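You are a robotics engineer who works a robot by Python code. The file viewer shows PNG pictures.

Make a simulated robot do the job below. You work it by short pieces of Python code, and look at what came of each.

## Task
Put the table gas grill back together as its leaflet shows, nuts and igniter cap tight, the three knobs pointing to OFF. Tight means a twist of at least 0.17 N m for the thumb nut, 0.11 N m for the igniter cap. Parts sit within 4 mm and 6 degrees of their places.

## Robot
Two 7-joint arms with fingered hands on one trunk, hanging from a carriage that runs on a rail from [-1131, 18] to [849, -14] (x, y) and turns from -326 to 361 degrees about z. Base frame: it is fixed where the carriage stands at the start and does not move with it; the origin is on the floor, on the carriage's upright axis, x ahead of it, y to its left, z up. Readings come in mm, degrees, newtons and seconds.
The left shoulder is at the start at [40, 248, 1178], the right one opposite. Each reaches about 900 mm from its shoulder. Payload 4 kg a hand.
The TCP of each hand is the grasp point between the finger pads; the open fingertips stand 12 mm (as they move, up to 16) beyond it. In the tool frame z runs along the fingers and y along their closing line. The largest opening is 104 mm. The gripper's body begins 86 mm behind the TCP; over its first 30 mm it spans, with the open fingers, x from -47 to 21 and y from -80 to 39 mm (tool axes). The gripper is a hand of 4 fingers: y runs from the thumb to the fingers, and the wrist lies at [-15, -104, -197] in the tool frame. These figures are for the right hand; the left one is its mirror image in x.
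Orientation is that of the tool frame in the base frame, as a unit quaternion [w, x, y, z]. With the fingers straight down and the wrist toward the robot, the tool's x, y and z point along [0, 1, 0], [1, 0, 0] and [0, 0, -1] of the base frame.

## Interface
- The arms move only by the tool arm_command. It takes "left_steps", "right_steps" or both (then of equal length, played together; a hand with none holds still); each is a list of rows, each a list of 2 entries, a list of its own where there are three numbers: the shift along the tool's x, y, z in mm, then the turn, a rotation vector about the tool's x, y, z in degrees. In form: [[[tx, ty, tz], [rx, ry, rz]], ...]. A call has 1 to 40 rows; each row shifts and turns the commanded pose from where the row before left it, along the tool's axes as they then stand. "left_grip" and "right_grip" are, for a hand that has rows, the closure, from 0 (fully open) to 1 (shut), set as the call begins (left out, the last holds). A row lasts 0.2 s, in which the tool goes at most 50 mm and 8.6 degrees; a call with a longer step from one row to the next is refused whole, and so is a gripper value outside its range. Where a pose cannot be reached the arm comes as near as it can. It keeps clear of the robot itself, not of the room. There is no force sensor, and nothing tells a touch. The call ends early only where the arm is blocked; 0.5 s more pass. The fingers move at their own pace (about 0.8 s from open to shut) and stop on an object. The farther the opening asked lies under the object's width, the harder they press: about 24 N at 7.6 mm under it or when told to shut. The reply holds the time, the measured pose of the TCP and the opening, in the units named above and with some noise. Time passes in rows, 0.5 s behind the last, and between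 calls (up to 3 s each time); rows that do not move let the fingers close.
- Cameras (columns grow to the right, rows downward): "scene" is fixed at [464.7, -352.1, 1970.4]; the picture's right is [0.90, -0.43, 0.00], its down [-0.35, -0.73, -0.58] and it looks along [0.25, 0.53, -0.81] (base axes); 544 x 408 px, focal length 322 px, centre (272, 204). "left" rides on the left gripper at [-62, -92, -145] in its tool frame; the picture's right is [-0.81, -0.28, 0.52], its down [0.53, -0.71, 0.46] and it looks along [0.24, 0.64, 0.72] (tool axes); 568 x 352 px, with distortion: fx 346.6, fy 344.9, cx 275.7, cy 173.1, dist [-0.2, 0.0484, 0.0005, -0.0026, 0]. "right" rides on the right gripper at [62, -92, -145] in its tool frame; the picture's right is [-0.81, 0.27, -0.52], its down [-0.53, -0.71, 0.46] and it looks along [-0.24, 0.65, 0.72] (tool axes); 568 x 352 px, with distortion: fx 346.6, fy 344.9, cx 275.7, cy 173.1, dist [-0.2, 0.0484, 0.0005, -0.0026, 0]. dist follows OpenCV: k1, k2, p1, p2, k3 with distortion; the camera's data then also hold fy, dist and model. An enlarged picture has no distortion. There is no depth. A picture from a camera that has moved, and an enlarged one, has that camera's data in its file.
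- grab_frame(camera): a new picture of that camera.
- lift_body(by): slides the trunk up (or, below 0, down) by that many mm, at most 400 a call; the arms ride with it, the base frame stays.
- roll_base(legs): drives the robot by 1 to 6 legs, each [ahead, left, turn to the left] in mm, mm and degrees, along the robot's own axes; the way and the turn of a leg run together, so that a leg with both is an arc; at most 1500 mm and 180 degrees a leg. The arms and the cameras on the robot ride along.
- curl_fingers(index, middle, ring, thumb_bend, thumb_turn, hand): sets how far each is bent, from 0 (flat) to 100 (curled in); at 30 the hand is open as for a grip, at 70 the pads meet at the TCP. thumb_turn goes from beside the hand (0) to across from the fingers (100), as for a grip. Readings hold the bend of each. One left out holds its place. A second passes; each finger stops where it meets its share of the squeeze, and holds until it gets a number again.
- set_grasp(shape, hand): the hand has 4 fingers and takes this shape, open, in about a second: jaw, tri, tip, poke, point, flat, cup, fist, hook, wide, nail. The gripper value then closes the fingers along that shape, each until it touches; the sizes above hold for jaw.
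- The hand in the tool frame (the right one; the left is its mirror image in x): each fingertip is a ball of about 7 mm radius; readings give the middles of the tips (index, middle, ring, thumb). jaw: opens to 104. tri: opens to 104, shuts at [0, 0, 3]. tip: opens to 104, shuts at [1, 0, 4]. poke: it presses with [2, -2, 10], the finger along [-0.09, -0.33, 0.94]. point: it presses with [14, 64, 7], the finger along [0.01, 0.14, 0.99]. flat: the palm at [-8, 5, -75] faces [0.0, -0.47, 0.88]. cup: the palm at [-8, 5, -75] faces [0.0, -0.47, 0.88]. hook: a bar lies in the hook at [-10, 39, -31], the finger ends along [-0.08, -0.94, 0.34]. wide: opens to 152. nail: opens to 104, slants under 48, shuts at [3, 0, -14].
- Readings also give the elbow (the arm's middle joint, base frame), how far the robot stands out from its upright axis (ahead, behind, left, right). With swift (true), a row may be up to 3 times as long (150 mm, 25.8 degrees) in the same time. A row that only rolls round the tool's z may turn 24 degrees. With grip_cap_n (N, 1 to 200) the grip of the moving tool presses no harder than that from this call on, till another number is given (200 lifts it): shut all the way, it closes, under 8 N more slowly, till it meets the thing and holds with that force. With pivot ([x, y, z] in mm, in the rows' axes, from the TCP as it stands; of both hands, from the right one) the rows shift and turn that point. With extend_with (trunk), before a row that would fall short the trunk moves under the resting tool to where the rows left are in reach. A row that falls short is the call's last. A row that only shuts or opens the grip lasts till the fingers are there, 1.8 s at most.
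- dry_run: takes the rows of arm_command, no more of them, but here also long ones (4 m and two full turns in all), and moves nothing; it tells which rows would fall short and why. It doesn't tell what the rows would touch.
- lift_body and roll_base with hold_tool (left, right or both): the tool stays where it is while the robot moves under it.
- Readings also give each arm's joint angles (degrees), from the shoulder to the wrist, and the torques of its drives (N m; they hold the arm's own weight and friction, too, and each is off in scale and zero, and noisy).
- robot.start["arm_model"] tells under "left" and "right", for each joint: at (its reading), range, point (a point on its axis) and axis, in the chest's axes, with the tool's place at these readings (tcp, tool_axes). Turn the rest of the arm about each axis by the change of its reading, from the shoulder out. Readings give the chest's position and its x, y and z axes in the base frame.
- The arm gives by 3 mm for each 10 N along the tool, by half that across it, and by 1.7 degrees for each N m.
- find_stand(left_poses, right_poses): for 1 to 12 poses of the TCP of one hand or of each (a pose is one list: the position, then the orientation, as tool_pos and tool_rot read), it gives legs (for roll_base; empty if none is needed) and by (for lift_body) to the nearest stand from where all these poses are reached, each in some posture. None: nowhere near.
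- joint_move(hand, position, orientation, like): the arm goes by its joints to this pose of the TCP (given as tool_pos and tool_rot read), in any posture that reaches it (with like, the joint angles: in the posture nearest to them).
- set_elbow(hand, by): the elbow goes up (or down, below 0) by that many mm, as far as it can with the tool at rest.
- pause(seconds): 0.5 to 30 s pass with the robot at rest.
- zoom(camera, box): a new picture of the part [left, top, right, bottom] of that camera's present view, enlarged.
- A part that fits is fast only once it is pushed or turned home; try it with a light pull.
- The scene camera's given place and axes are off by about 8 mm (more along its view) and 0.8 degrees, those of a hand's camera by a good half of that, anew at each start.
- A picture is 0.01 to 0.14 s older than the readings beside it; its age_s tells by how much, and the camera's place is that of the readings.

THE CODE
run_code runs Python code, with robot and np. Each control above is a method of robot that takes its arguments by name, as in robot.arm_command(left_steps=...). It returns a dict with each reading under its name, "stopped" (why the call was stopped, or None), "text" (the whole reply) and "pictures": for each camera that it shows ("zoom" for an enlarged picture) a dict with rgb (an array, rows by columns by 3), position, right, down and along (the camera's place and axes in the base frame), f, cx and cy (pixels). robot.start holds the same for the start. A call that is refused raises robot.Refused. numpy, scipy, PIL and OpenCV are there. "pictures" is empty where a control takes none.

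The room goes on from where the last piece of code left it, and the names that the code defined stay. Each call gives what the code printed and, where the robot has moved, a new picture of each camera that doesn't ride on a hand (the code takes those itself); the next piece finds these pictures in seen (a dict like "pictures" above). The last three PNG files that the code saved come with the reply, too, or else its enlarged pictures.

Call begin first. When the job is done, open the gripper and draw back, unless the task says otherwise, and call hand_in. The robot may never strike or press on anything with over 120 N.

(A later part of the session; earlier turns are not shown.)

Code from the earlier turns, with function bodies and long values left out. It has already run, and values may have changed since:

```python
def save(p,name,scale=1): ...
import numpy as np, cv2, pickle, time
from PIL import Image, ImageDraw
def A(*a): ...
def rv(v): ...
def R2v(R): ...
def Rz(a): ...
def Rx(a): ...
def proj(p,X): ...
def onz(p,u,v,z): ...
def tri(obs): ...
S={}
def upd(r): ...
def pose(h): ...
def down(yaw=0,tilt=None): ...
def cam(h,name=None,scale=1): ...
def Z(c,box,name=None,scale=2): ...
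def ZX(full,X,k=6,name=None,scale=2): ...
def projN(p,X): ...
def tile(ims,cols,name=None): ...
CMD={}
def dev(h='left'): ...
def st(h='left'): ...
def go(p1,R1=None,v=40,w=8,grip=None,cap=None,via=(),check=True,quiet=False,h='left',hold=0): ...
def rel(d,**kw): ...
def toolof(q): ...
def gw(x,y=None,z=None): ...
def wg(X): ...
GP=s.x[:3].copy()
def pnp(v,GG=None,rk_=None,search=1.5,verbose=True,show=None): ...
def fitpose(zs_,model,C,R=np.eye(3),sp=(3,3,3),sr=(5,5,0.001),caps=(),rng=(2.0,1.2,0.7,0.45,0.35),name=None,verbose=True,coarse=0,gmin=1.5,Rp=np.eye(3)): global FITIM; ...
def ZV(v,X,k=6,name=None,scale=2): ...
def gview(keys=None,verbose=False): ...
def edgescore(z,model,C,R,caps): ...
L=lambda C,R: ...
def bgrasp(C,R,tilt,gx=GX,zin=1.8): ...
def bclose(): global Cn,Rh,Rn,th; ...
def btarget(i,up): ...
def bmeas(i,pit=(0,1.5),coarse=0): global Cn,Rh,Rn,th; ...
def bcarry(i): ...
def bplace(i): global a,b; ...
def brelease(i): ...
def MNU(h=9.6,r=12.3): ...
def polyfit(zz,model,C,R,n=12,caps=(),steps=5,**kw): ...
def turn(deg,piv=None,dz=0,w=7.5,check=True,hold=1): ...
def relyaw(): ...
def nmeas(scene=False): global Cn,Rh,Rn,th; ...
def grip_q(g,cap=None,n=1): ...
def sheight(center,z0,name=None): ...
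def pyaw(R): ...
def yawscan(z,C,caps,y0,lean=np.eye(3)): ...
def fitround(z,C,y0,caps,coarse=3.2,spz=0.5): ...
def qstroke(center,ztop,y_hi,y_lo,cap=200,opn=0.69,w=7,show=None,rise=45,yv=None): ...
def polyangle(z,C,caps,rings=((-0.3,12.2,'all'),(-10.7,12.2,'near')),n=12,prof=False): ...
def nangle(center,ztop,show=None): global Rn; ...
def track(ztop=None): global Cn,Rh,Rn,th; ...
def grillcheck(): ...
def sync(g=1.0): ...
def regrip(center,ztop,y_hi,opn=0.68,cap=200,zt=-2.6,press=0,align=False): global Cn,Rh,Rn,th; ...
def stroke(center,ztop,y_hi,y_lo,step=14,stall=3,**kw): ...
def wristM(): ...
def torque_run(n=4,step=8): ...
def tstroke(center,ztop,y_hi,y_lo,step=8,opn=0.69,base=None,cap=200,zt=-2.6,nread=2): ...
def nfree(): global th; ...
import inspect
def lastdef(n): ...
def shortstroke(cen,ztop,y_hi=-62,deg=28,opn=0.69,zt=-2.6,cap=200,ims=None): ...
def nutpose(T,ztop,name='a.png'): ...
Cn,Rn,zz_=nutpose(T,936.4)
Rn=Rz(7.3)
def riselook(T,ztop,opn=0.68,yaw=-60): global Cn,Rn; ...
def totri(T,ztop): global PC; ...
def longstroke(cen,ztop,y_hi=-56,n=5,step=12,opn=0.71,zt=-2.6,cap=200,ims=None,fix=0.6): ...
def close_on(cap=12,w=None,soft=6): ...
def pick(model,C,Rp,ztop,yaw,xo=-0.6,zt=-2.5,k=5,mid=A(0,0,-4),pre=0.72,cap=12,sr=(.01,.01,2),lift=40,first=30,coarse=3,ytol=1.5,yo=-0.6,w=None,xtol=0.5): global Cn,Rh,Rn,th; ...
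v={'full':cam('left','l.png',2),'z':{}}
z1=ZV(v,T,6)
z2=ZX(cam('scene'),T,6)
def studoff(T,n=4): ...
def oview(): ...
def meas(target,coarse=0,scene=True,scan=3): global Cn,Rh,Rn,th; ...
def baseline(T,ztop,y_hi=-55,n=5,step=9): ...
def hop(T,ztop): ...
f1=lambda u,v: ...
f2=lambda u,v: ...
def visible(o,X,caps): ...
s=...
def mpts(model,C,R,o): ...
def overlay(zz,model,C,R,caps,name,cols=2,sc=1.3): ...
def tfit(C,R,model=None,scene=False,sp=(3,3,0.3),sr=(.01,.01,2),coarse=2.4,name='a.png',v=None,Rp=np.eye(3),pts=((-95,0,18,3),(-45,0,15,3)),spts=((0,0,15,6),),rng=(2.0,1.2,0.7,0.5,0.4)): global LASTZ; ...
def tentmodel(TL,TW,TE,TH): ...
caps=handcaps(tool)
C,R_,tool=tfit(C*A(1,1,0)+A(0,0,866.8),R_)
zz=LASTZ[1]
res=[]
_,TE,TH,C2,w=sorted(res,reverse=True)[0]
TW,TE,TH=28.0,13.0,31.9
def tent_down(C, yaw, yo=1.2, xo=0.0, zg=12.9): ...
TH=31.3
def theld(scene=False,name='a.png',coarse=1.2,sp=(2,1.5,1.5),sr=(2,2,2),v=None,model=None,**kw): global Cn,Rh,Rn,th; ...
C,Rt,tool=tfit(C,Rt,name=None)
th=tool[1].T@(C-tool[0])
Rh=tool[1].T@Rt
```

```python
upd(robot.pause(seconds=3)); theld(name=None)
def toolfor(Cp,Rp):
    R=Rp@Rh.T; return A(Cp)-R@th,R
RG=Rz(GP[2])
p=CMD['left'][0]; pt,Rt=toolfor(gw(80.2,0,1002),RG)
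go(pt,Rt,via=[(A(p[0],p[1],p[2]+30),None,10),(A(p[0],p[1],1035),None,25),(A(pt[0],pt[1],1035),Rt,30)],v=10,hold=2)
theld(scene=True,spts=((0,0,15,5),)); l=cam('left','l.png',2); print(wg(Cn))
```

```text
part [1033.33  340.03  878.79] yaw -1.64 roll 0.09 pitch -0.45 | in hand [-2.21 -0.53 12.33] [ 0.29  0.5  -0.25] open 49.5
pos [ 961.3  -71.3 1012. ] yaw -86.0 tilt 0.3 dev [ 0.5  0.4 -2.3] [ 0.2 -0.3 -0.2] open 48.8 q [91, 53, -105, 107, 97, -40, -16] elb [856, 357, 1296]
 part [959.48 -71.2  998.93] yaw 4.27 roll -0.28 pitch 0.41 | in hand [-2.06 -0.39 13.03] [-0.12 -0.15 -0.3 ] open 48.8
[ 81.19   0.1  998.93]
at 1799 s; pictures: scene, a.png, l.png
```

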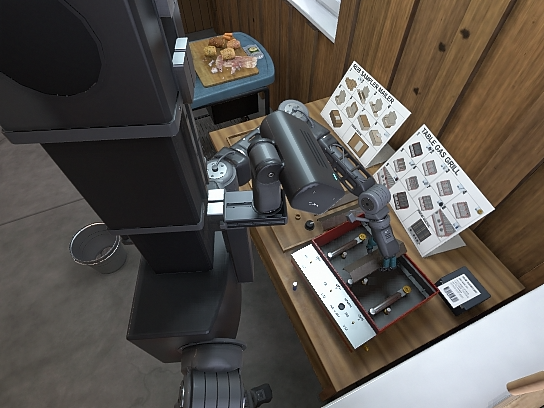

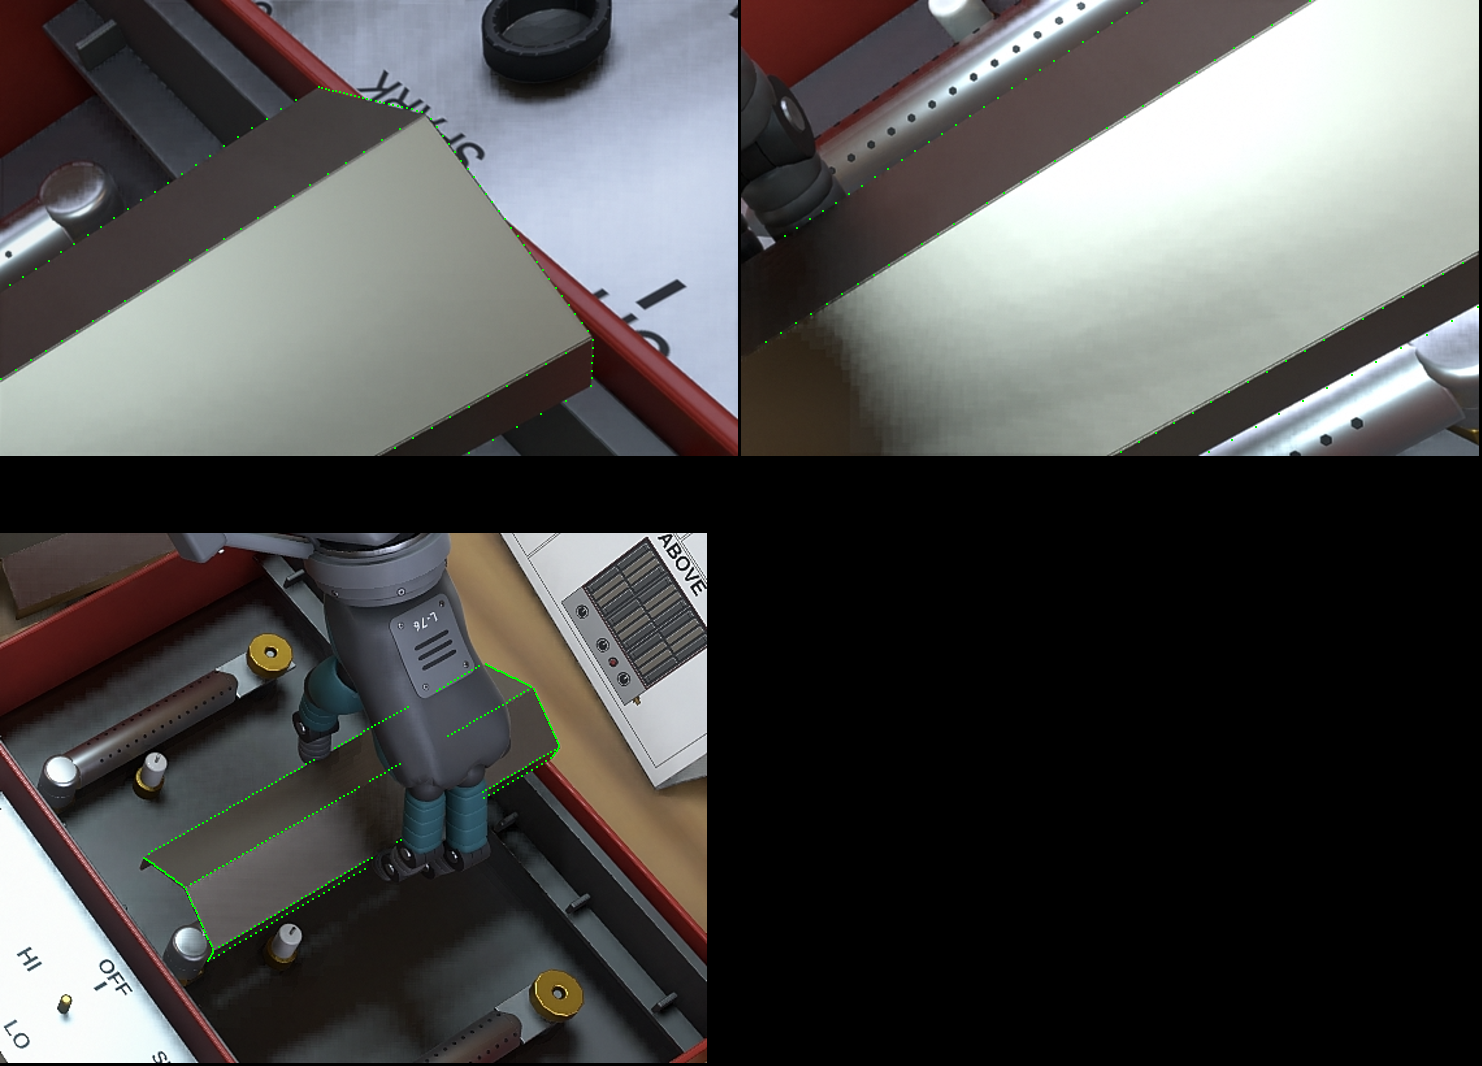

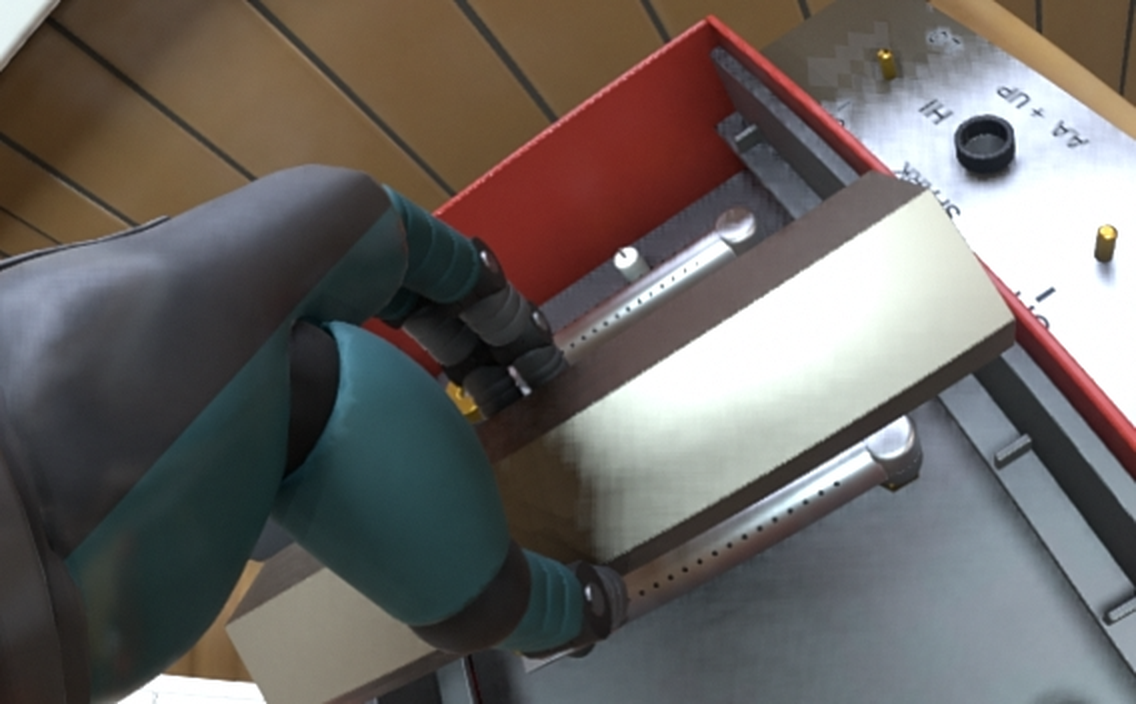

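```python
REFS=['ign','k2','k3','k1']
v=gview(verbose=True)
def lines_on(z,L,sc=1.4):
    I=Image.fromarray(z['rgb']); I=I.resize((int(I.width*sc),int(I.height*sc)),Image.BICUBIC); d=ImageDraw.Draw(I)
    for a,b,col in L:
        X=gw(A(a)+(A(b)-A(a))*np.linspace(0,1,int(np.linalg.norm(A(b)-A(a))/2.5)+2)[:,None])
        for u,w in (projN(z,X)+.5)*sc-.5: d.rectangle([u-1,w-1,u,w],fill=col)
    return np.asarray(I)
g_,y_,m_=(0,255,0),(255,255,0),(255,0,255)
def ledges(xf=-32,xb=192,lf=-19,lb=179):
    L=[]
    for x,lx,w in ((xf,lf,-38),(xb,lb,198.5)):
        L+=[((x,-170,967.3),(x,170,967.3),g_),((x,-170,927.5),(x,170,927.5),y_),((lx,-170,927.5),(lx,170,927.5),y_),((w,-170,967.3),(w,170,967.3),m_)]
        for k in (-1,0,1):
            for s in (-1,1):
                for yy in (29.5,32.5): L.append(((x,116*k+s*yy,941.7),(lx,116*k+s*yy,941.7),m_))
    return L
L=ledges()
z1=ZV(v,gw(-28,50,945),3.5); z2=ZV(v,gw(-28,-140,950),4); s=cam('scene'); z3=ZX(s,gw(185,-100,945),6)
z3=Z('scene',[*(proj(s,gw(185,-100,945))-A(28,21)),*(proj(s,gw(185,-100,945))+A(28,21))])
tile([lines_on(z,L) for z in (z1,z2,z3)],2,'a.png');
```

```text
Traceback (most recent call last):
  File "code170", line 2, in <module>
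    v=gview(verbose=True)
  File "code30", line 3, in rk
    def rk(k): return RG[k[:2]] if k[:2] in RG else RG.get(k[0])
                                                    ^^^^^^
AttributeError: 'numpy.ndarray' object has no attribute 'get'
at 1799 s; pictures: none, as the robot has not moved
```

```python
RGR=Rz(GP[2]); RG={'st':[2.0],'ig':[8.2,10.2],'k':[2.3]}
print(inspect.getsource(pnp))
v=gview(verbose=True)
def lines_on(z,L,sc=1.4):
    I=Image.fromarray(z['rgb']); I=I.resize((int(I.width*sc),int(I.height*sc)),Image.BICUBIC); d=ImageDraw.Draw(I)
    for a,b,col in L:
        X=gw(A(a)+(A(b)-A(a))*np.linspace(0,1,int(np.linalg.norm(A(b)-A(a))/2.5)+2)[:,None])
        for u,w in (projN(z,X)+.5)*sc-.5: d.rectangle([u-1,w-1,u,w],fill=col)
    return np.asarray(I)
g_,y_,m_=(0,255,0),(255,255,0),(255,0,255)
def ledges(xf=-32,xb=192,lf=-19,lb=179):
    L=[]
    for x,lx,w in ((xf,lf,-38),(xb,lb,198.5)):
        L+=[((x,-170,967.3),(x,170,967.3),g_),((x,-170,927.5),(x,170,927.5),y_),((lx,-170,927.5),(lx,170,927.5),y_),((w,-170,967.3),(w,170,967.3),m_)]
        for k in (-1,0,1):
            for s in (-1,1):
                for yy in (29.5,32.5): L.append(((x,116*k+s*yy,941.7),(lx,116*k+s*yy,941.7),m_))
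    return L
L=ledges()
z1=ZV(v,gw(-28,50,945),3.5); z2=ZV(v,gw(-28,-140,950),4); s=cam('scene')
z3=Z('scene',[*(proj(s,gw(185,-100,945))-A(28,21)),*(proj(s,gw(185,-100,945))+A(28,21))])
tile([lines_on(z,L) for z in (z1,z2,z3)],2,'a.png');
```

```text
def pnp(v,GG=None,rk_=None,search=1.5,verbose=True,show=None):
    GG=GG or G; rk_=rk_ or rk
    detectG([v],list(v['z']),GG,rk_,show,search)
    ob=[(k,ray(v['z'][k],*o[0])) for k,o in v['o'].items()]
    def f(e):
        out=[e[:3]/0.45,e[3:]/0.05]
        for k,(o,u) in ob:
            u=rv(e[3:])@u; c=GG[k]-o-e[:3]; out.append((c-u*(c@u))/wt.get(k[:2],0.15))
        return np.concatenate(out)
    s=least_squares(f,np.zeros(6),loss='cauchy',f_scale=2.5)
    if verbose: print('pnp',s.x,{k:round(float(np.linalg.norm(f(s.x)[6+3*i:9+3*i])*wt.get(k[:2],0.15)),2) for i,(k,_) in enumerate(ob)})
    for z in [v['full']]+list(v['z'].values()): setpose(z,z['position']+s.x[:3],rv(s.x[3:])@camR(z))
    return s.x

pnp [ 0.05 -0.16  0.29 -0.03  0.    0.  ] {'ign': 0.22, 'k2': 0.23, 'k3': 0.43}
at 1799 s; pictures: a.png
```

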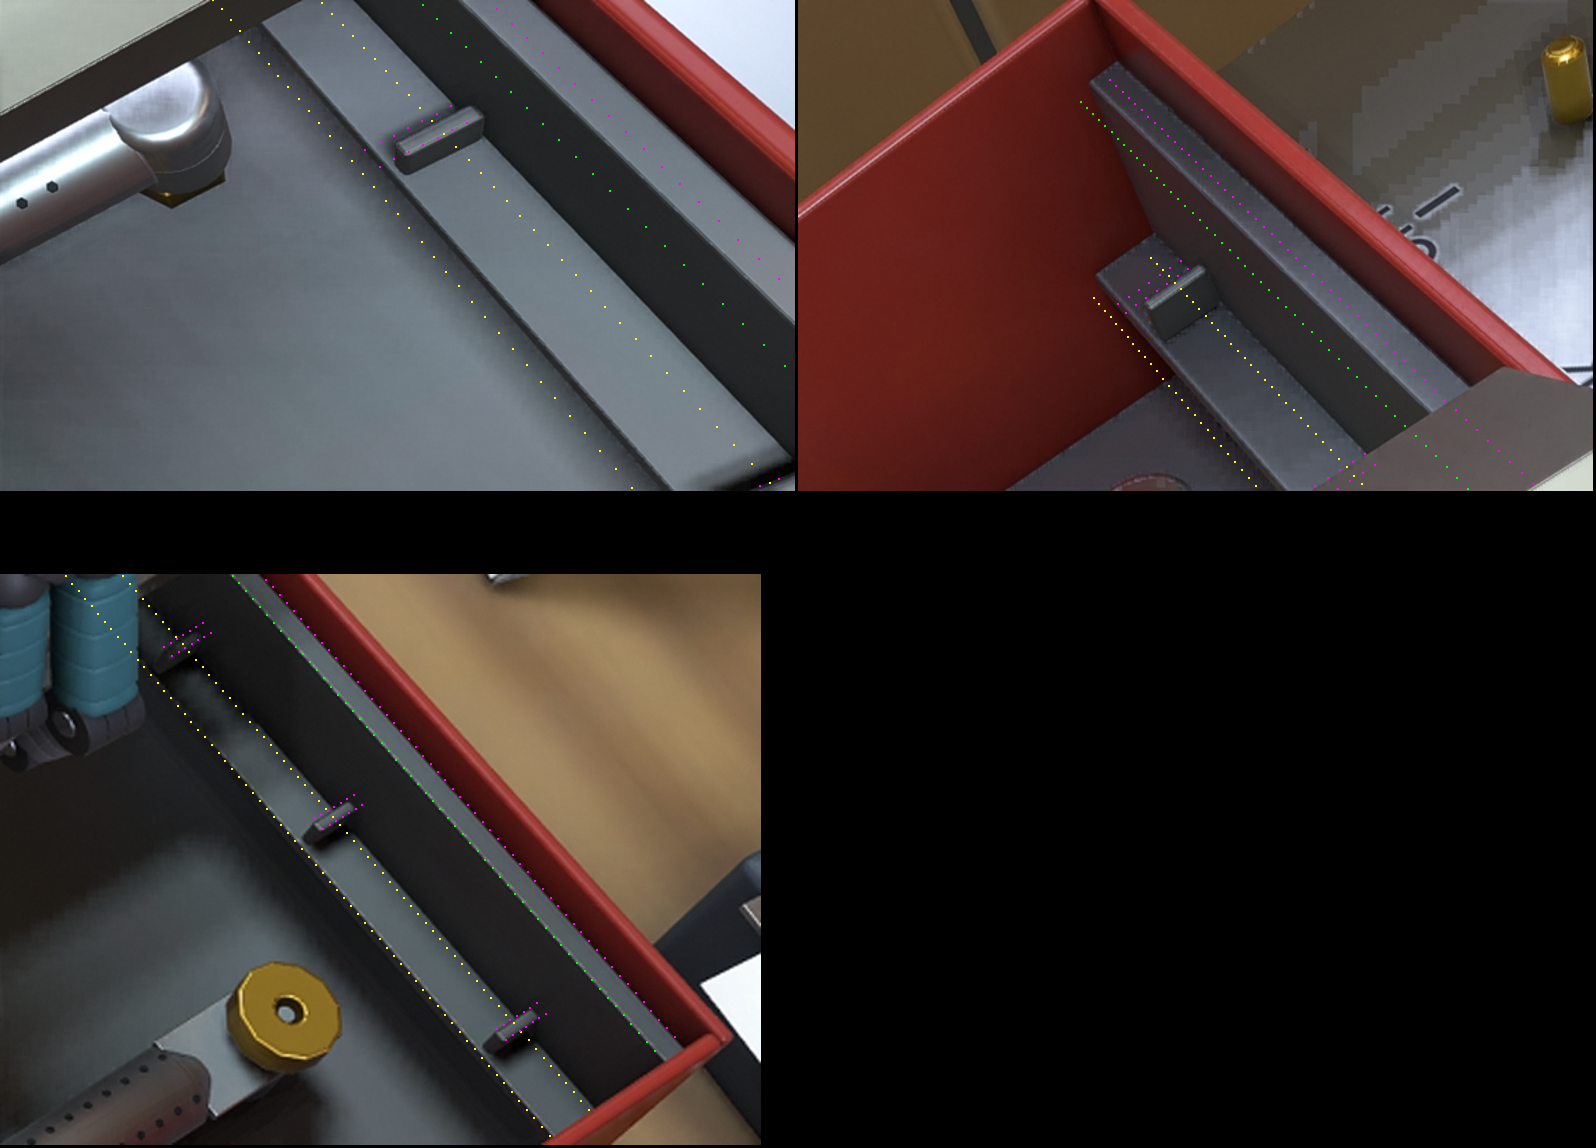

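```python
VA=(v,z1,z2,z3); zA1=ZV(v,gw(-30,31,940),6); zA2=ZV(v,gw(-33,-160,950),5)
pt,Rt=toolfor(gw(150,-45,1010),RGR); go(pt,Rt,v=20,hold=2)
v2=gview(verbose=True); save(v2['full'],'l.png',1.5)
zB1=ZV(v2,gw(-30,31,940),6); zB2=ZV(v2,gw(-33,-160,950),5)
tile([cv2.resize(z['rgb'],None,fx=1.4,fy=1.4,interpolation=cv2.INTER_CUBIC) for z in (zA1,zB1,zA2,zB2)],2,'a.png');
```

```text
pos [1033.7 -110.1 1021.7] yaw -86.1 tilt 0.3 dev [ 0.   1.  -1.3] [ 0.1  0.  -0.3] open 48.8 q [88, 42, -100, 88, 106, -44, -28] elb [880, 303, 1287]
pnp [-0.1  -0.2   0.26 -0.02  0.01  0.  ] {'k3': 0.15}
at 1801 s; pictures: scene, l.png, a.png
```

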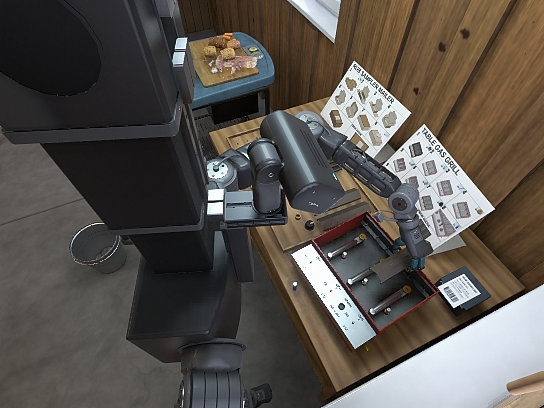

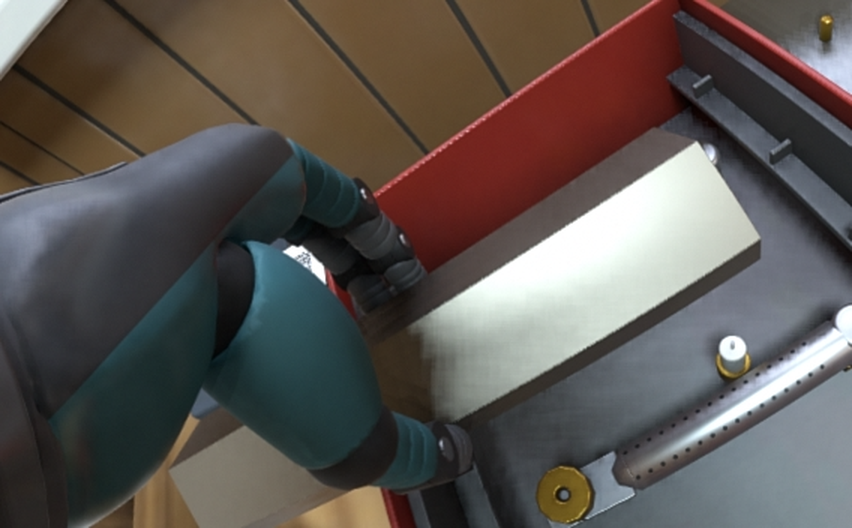

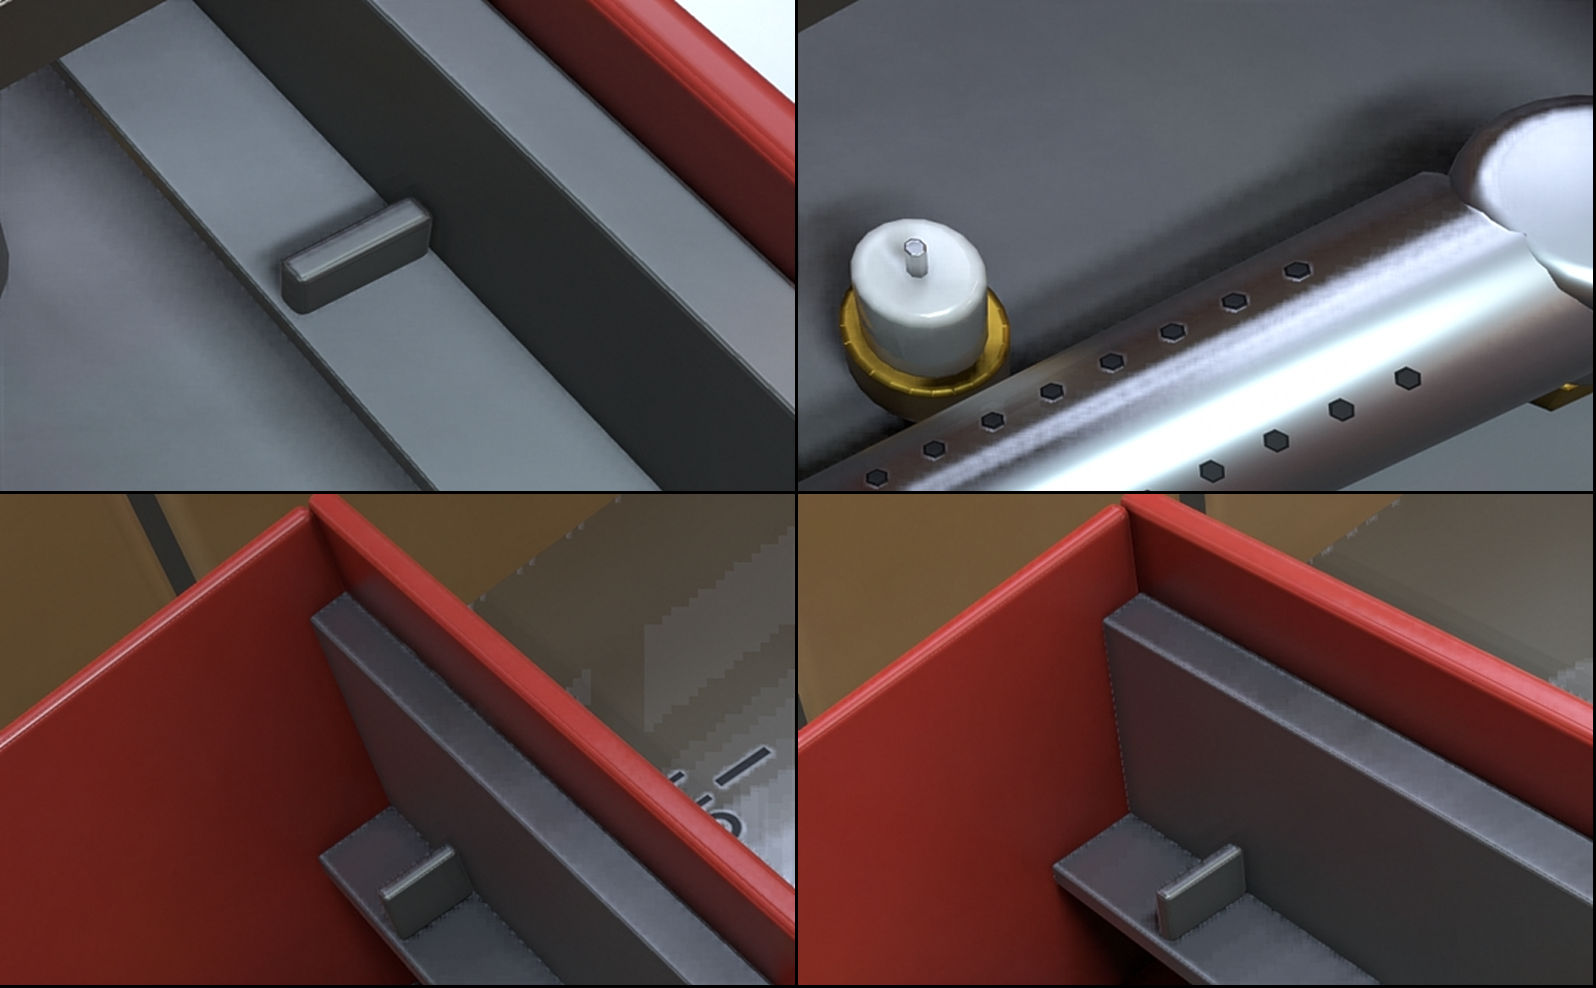

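```python
f4=lambda u,v,ox=0,oy=0:((u-ox+.5)/1.4-.5,(v-oy+.5)/1.4-.5)
for k,a,b in (('upper edge',(311,619),(1104,620)),('upper wall',(346,593),(1139,594)),('lower junction',(390,807),(1131,814)),('lower edge',(319,856),(1054,869)),('tab base back',(472,892),(1246,892)),('tab base front',(406,938),(1173,939)),('tab top back',(455,850),(1243,850))):
    X,r=tri([(zA2,*f4(*a,0,494)),(zB2,*f4(*b,798,494))]); print(k,wg(X),r)
def ongz(z,uv,zz): return wg(onz(z,*uv,zz))
for zz_ in (967.3,969):
    print(zz_,'front upper edge',ongz(zA1,f4(580,208),zz_),ongz(zA1,f4(370,0),zz_),'wall',ongz(zA1,f4(640,146),zz_))
for zz_ in (927.5,929,931):
    print(zz_,'front junction',ongz(zA1,f4(550,374),zz_),'tab base',ongz(zA1,f4(429,247),zz_),'edge',ongz(zA1,f4(440,490),zz_))
zb=Z('scene',[*(proj(s,gw(188,-120,948))-A(20,15)),*(proj(s,gw(188,-120,948))+A(20,15))]); save(zb,'a.png',2)
```

```text
upper edge [ -35.56 -174.56  966.43] [0.11, 0.11]
upper wall [ -41.67 -175.62  965.67] [0.1, 0.1]
lower junction [ -34.72 -173.09  929.66] [0.12, 0.12]
lower edge [ -21.84 -174.17  928.45] [0.31, 0.31]
tab base back [ -34.72 -145.99  929.99] [0.05, 0.05]
tab base front [ -23.61 -146.99  928.92] [0.03, 0.03]
tab top back [ -34.76 -145.98  938.85] [0.05, 0.05]
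967.3 front upper edge [-35.5   43.65 967.3 ] [-35.71  22.96 967.3 ] wall [-41.51  41.67 967.3 ]
969 front upper edge [-34.99  44.07 969.  ] [-35.2   23.57 969.  ] wall [-40.94  42.11 969.  ]
927.5 front junction [-35.95  44.75 927.5 ] tab base [-35.97  31.14 927.5 ] edge [-22.75  49.24 927.5 ]
929 front junction [-35.57  45.05 929.  ] tab base [-35.59  31.52 929.  ] edge [-22.46  49.51 929.  ]
931 front junction [-35.07  45.44 931.  ] tab base [-35.09  32.04 931.  ] edge [-22.07  49.87 931.  ]
at 1801 s; pictures: a.png
```

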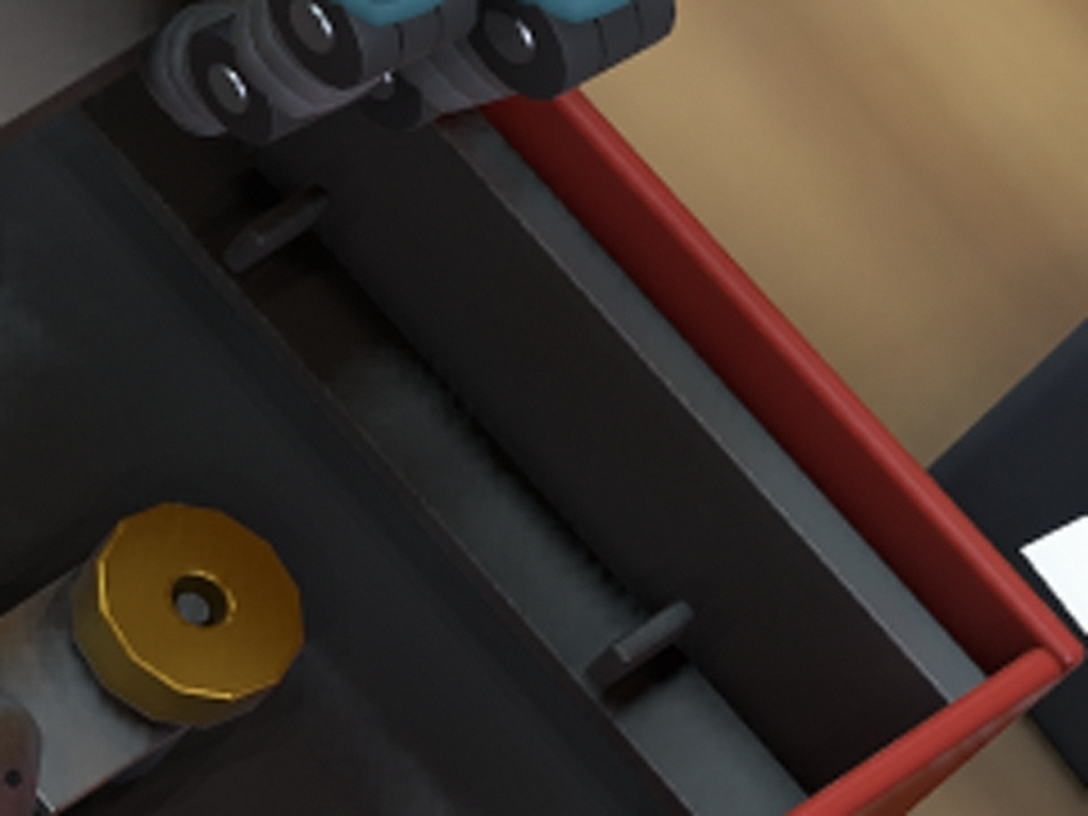

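```python
def palign(target,Rtg,v=6,n=3,tol=0.8,atol=0.35,name='a.png',**kw):
    # bring the held part to the target pose, measured by both cameras
    for i in range(n+1):
        theld(scene=True,v=gview(),name=name,**kw); e=Rtg.T@(Cn-target); w=R2v(Rtg.T@Rn); print('   error',e,w)
        if (np.abs(e[:2]).max()<tol and abs(e[2])<2.5 and abs(w[2])<atol and np.abs(w[:2]).max()<atol*2) or i==n: return e,w
        p,R=CMD['left']; dR=rv(0.85*R2v(Rtg@Rn.T)); piv=p+R@th
        go(piv+dR@(p-piv)+(target-Cn)*(0.85 if np.abs(e[:2]).max()<2.5 else 1),dR@R,v=v,check=False,quiet=True,hold=1)
TX,TZ=78.3,929.3
pt,Rt=toolfor(gw(TX,0,1005),RGR); go(pt,Rt,v=20,quiet=True)
pt,Rt=toolfor(gw(TX,0,977),RGR); go(pt,Rt,v=8,hold=2)
e,w=palign(gw(TX,0,975),RGR,spts=((0,0,15,5),))
if np.abs(e[:2]).max()<1.5:
    rel((0,0,-28),v=4,check=False,hold=1); e,w=palign(gw(TX,0,946),RGR,spts=((0,0,15,5),),tol=0.9)
l=cam('left','l.png',2)
```

```text
pos [959.1 -71.9 987. ] yaw -86.0 tilt 0.3 dev [ 0.4 -0.1 -3. ] [ 0.1  0.4 -0.2] open 48.8 q [89, 52, -107, 106, 94, -37, -16] elb [857, 356, 1288]
 part [956.44 -71.14 974.47] yaw 4.28 roll 0.14 pitch 0.26 | in hand [-2.06 -0.39 13.03] [-0.12 -0.15 -0.3 ] open 48.8
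   error [-0.14  0.4  -0.53] [ 0.14  0.26 -0.2 ]
pos [957.9 -70.7 959.3] yaw -86.0 tilt 0.3 dev [-0.8  1.1 -2.7] [ 0.1  0.4 -0.2] open 48.8 q [88, 51, -110, 104, 94, -34, -17] elb [861, 344, 1284]
 part [956.38 -70.95 945.83] yaw 4.33 roll 0.04 pitch 0.35 | in hand [-2.26  0.12 13.71] [-0.19 -0.22 -0.31] open 48.8
   error [-0.18  0.59 -0.17] [ 0.04  0.35 -0.14]
at 1805 s; pictures: scene, a.png, l.png
```

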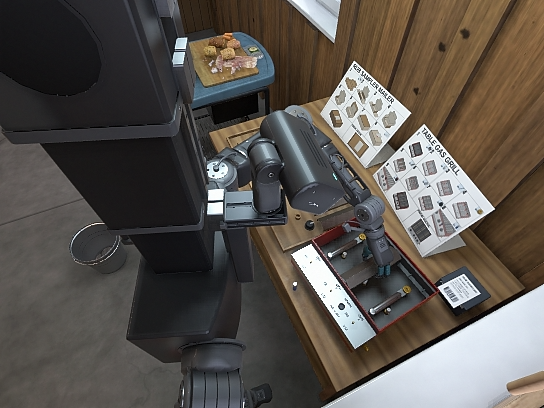

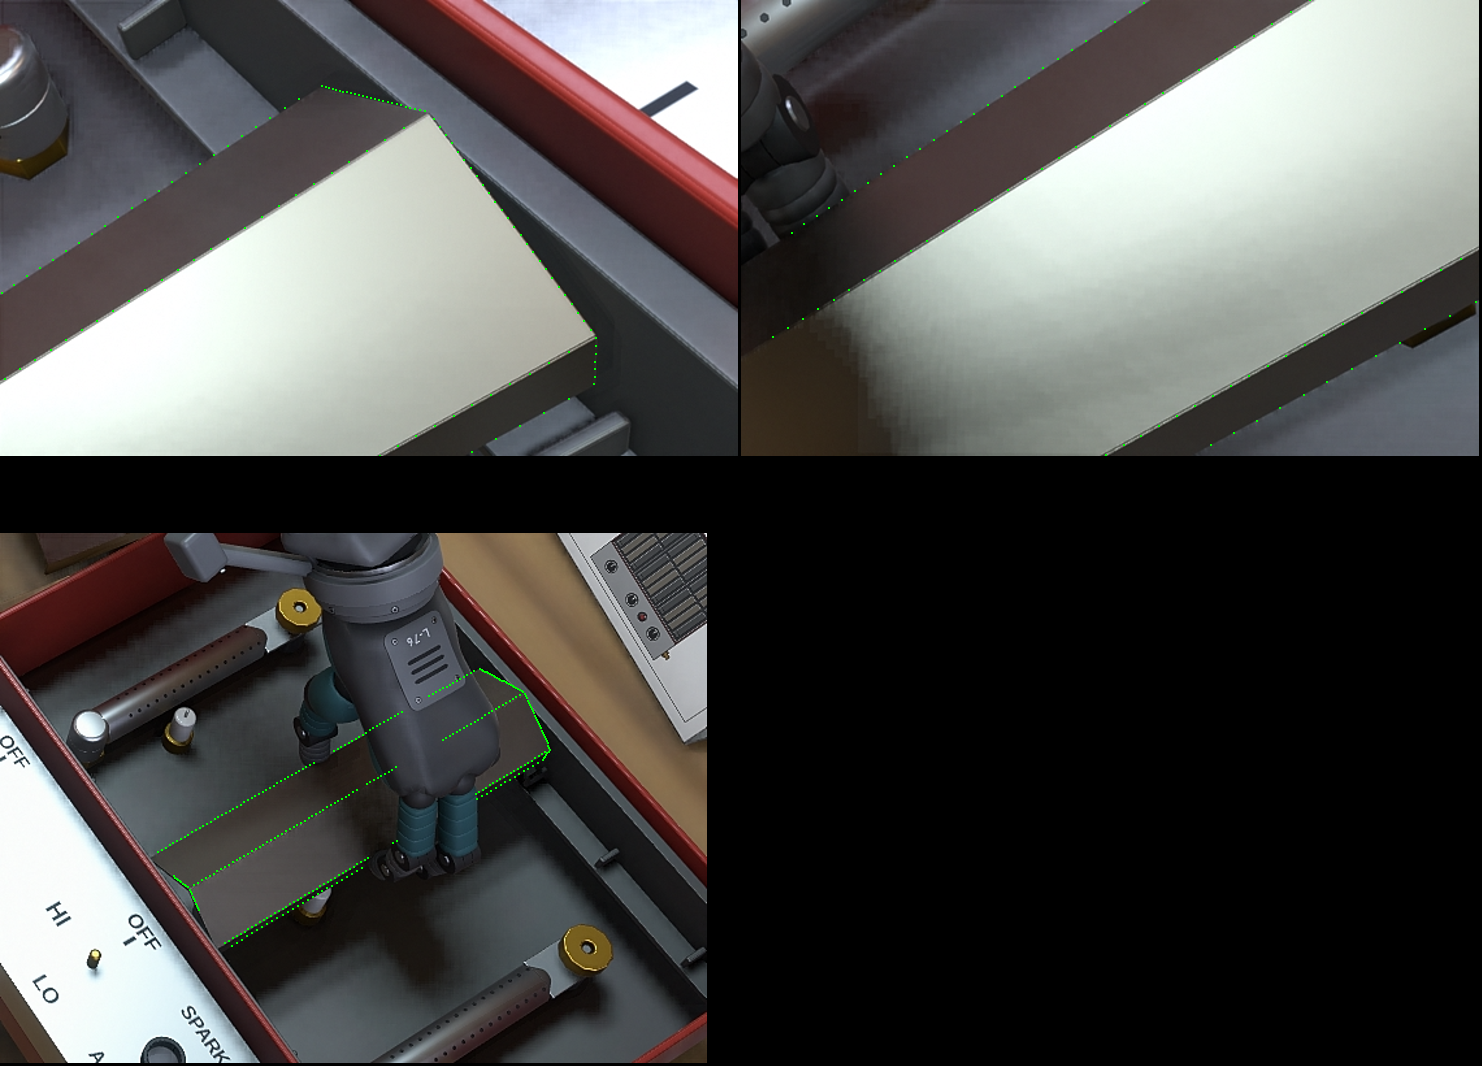

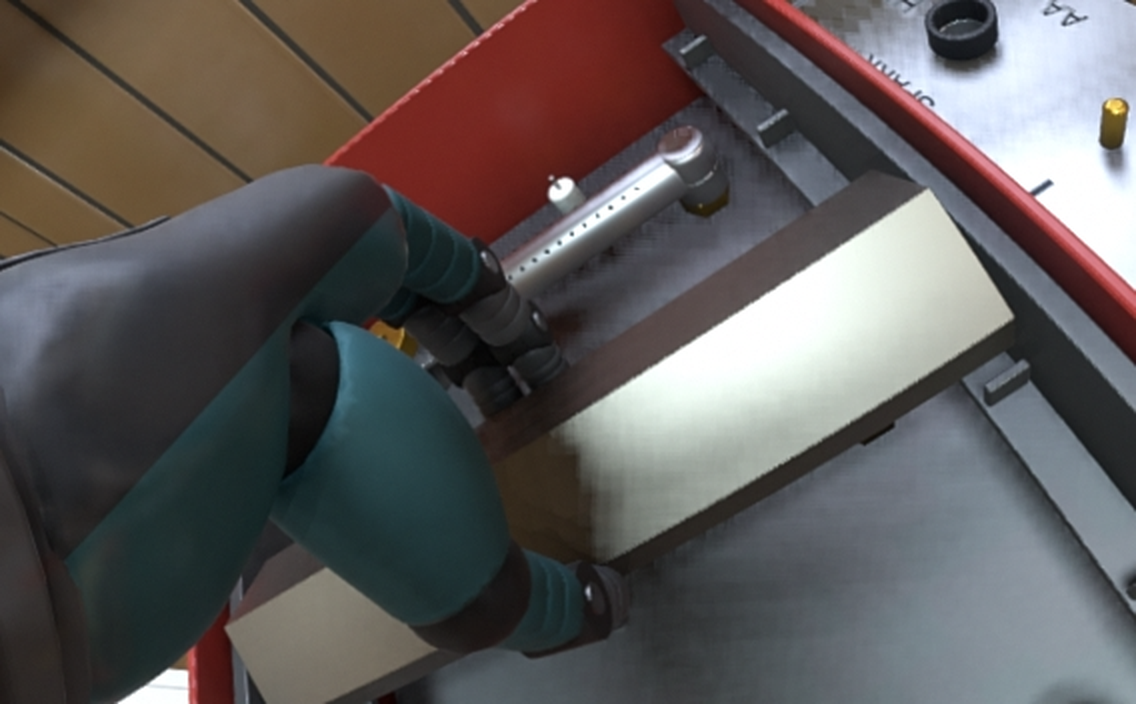

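```python
def seat(target,Rtg,steps=(10,5,3),**kw):
    for d in steps:
        rel((0,0,-d),v=2.5,check=False,quiet=True,hold=1); theld(scene=True,v=gview(),**kw); print('   error',Rtg.T@(Cn-target),R2v(Rtg.T@Rn),'dev',dev()[0].round(1))
        if np.abs(R2v(Rtg.T@Rn)[:2]).max()>2.0: print('tilted'); return False
    return True
seat(gw(TX,0,TZ),RGR,spts=((0,0,15,5),))
```

```text
part [957.1  -71.57 937.91] yaw 4.32 roll 0.39 pitch 0.40 | in hand [-1.91 -0.55 12.96] [ 0.09 -0.26 -0.32] open 49.0
   error [ 0.48 -0.09  8.61] [ 0.39  0.4  -0.16] dev [-0.2 -0.2 -1.4]
 part [956.98 -71.03 931.81] yaw 4.31 roll 0.51 pitch 0.19 | in hand [-1.69 -0.8  12.2 ] [ 0.28  0.01 -0.28] open 49.0
   error [0.41 0.47 2.51] [ 0.51  0.19 -0.16] dev [ 0.2  0.5 -3.3]
 part [956.47 -71.58 929.91] yaw 4.34 roll 0.53 pitch 0.13 | in hand [-1.69 -0.8  12.2 ] [ 0.28  0.01 -0.28] open 49.0
   error [-0.15 -0.04  0.61] [ 0.53  0.13 -0.13] dev [-1.  -0.5 -1.6]
at 1808 s; pictures: scene, a.png
```

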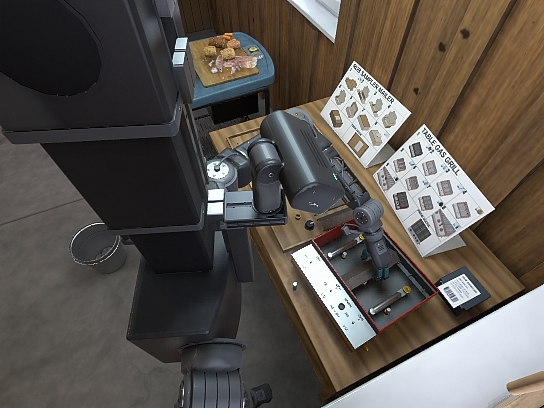

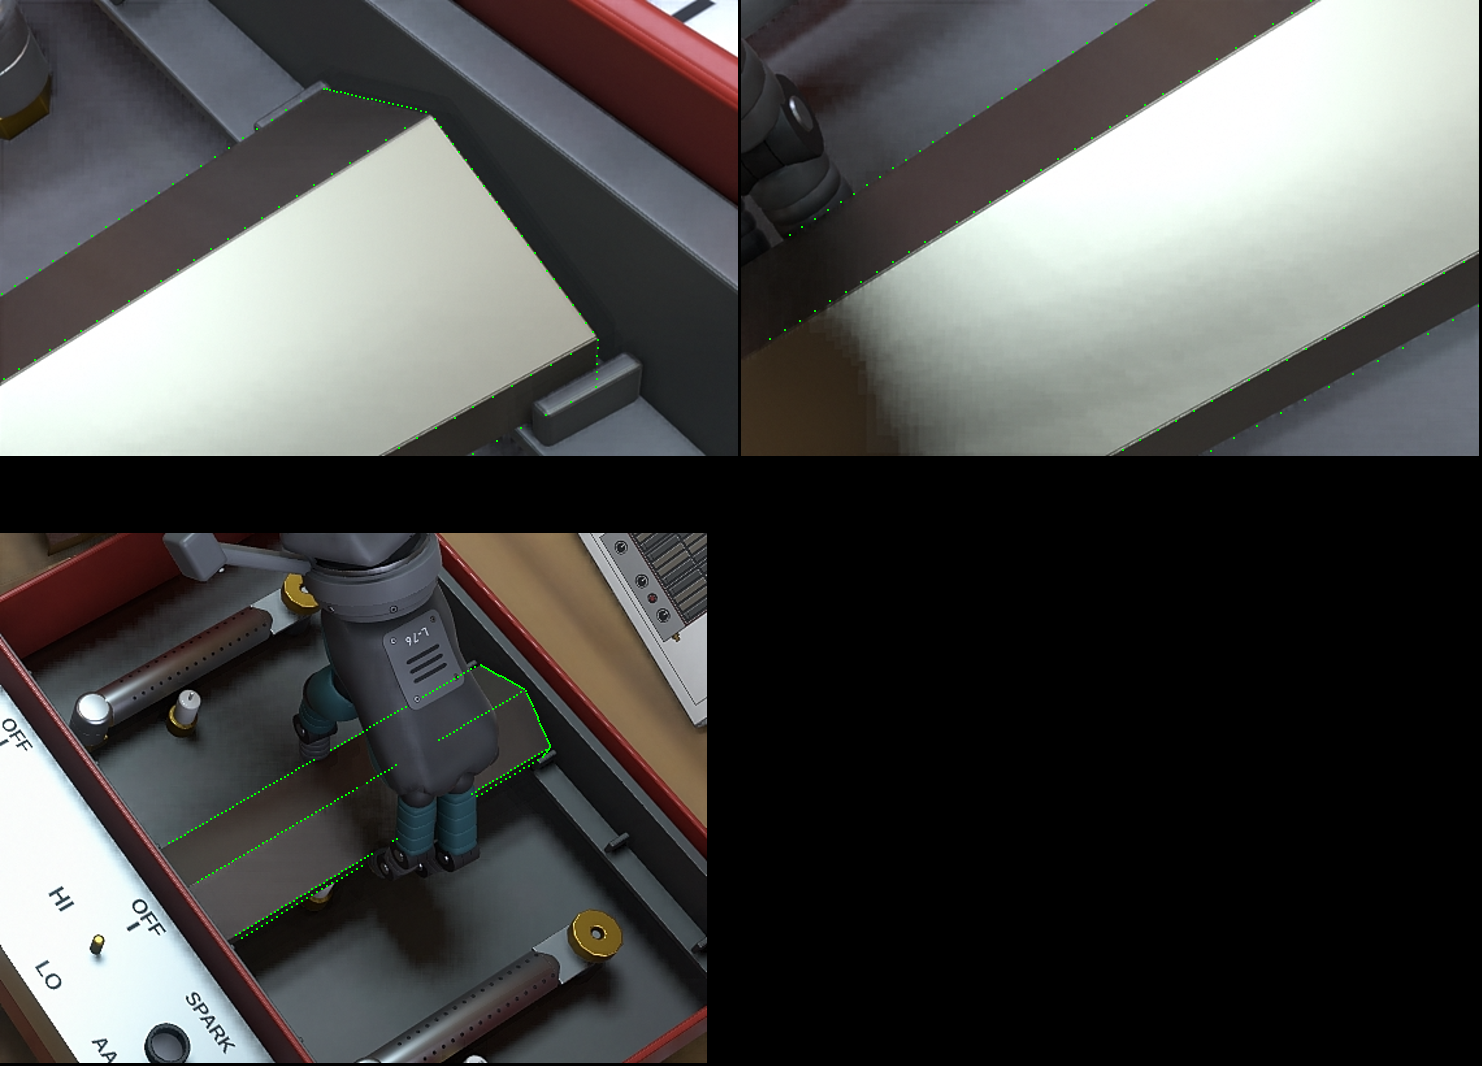

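```python
seat(gw(TX,0,TZ),RGR,steps=(1.8,),spts=((0,0,15,5),),name=None)
def knuck():
    s=cam('scene'); p,R=pose('left'); z=ZX(s,p+R@A(0,45,-25),6); u,v=proj(s,p+R@A(0,45,-25)); z=Z('scene',[u-16,v-12,u+16,v+12])
    I=Image.fromarray(z['rgb']); d=ImageDraw.Draw(I)
    for yy,col in ((50,(0,255,0)),(55,(255,255,0)),(60,(255,0,255)),(65,(0,255,255))):
        for u,v in projN(z,p+np.array([(x,yy,-35) for x in np.arange(-30,31,2)])@R.T): d.rectangle([u-1,v-1,u,v],fill=col)
    return np.asarray(I)
k0=knuck()
grip_q(0.44,n=3); print(S['left_opening'],S['left_fingertips']); k1=knuck()
tile([k0,k1],2,'b.png')
sync(); rel((0,0,25),v=6,check=False,quiet=True); rel((0,0,50),v=20,hold=2)
C,R_,_=tfit(gw(TX,0,TZ),RGR,scene=True,sp=(2,2,2),sr=(1.5,1.5,1.5),v=gview(),spts=((0,0,15,5),)); print(wg(C),R2v(RGR.T@R_))
```

```text
part [956.54 -71.61 929.59] yaw 4.34 roll 0.43 pitch 0.05 | in hand [-1.69 -0.8  12.2 ] [ 0.28  0.01 -0.28] open 49.0
   error [-0.08 -0.07  0.29] [ 0.43  0.05 -0.13] dev [-1.  -0.5 -0.1]
58.6 [[-9.3, 37.6, 4.1], [8.7, 35.8, 4.5], [24.9, -6.1, -56.1], [0.6, -37.1, 2.6]]
pos [ 959.4  -73.3 1016.6] yaw -86.0 tilt 0.3 dev [ 0.7 -2.4  0.4] [ 0.   0.2 -0.1] open 58.3 q [91, 53, -105, 107, 96, -40, -15] elb [855, 355, 1301]
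[ 78.3   0.  929.3] [0. 0. 0.]
at 1812 s; pictures: scene, b.png, a.png
```

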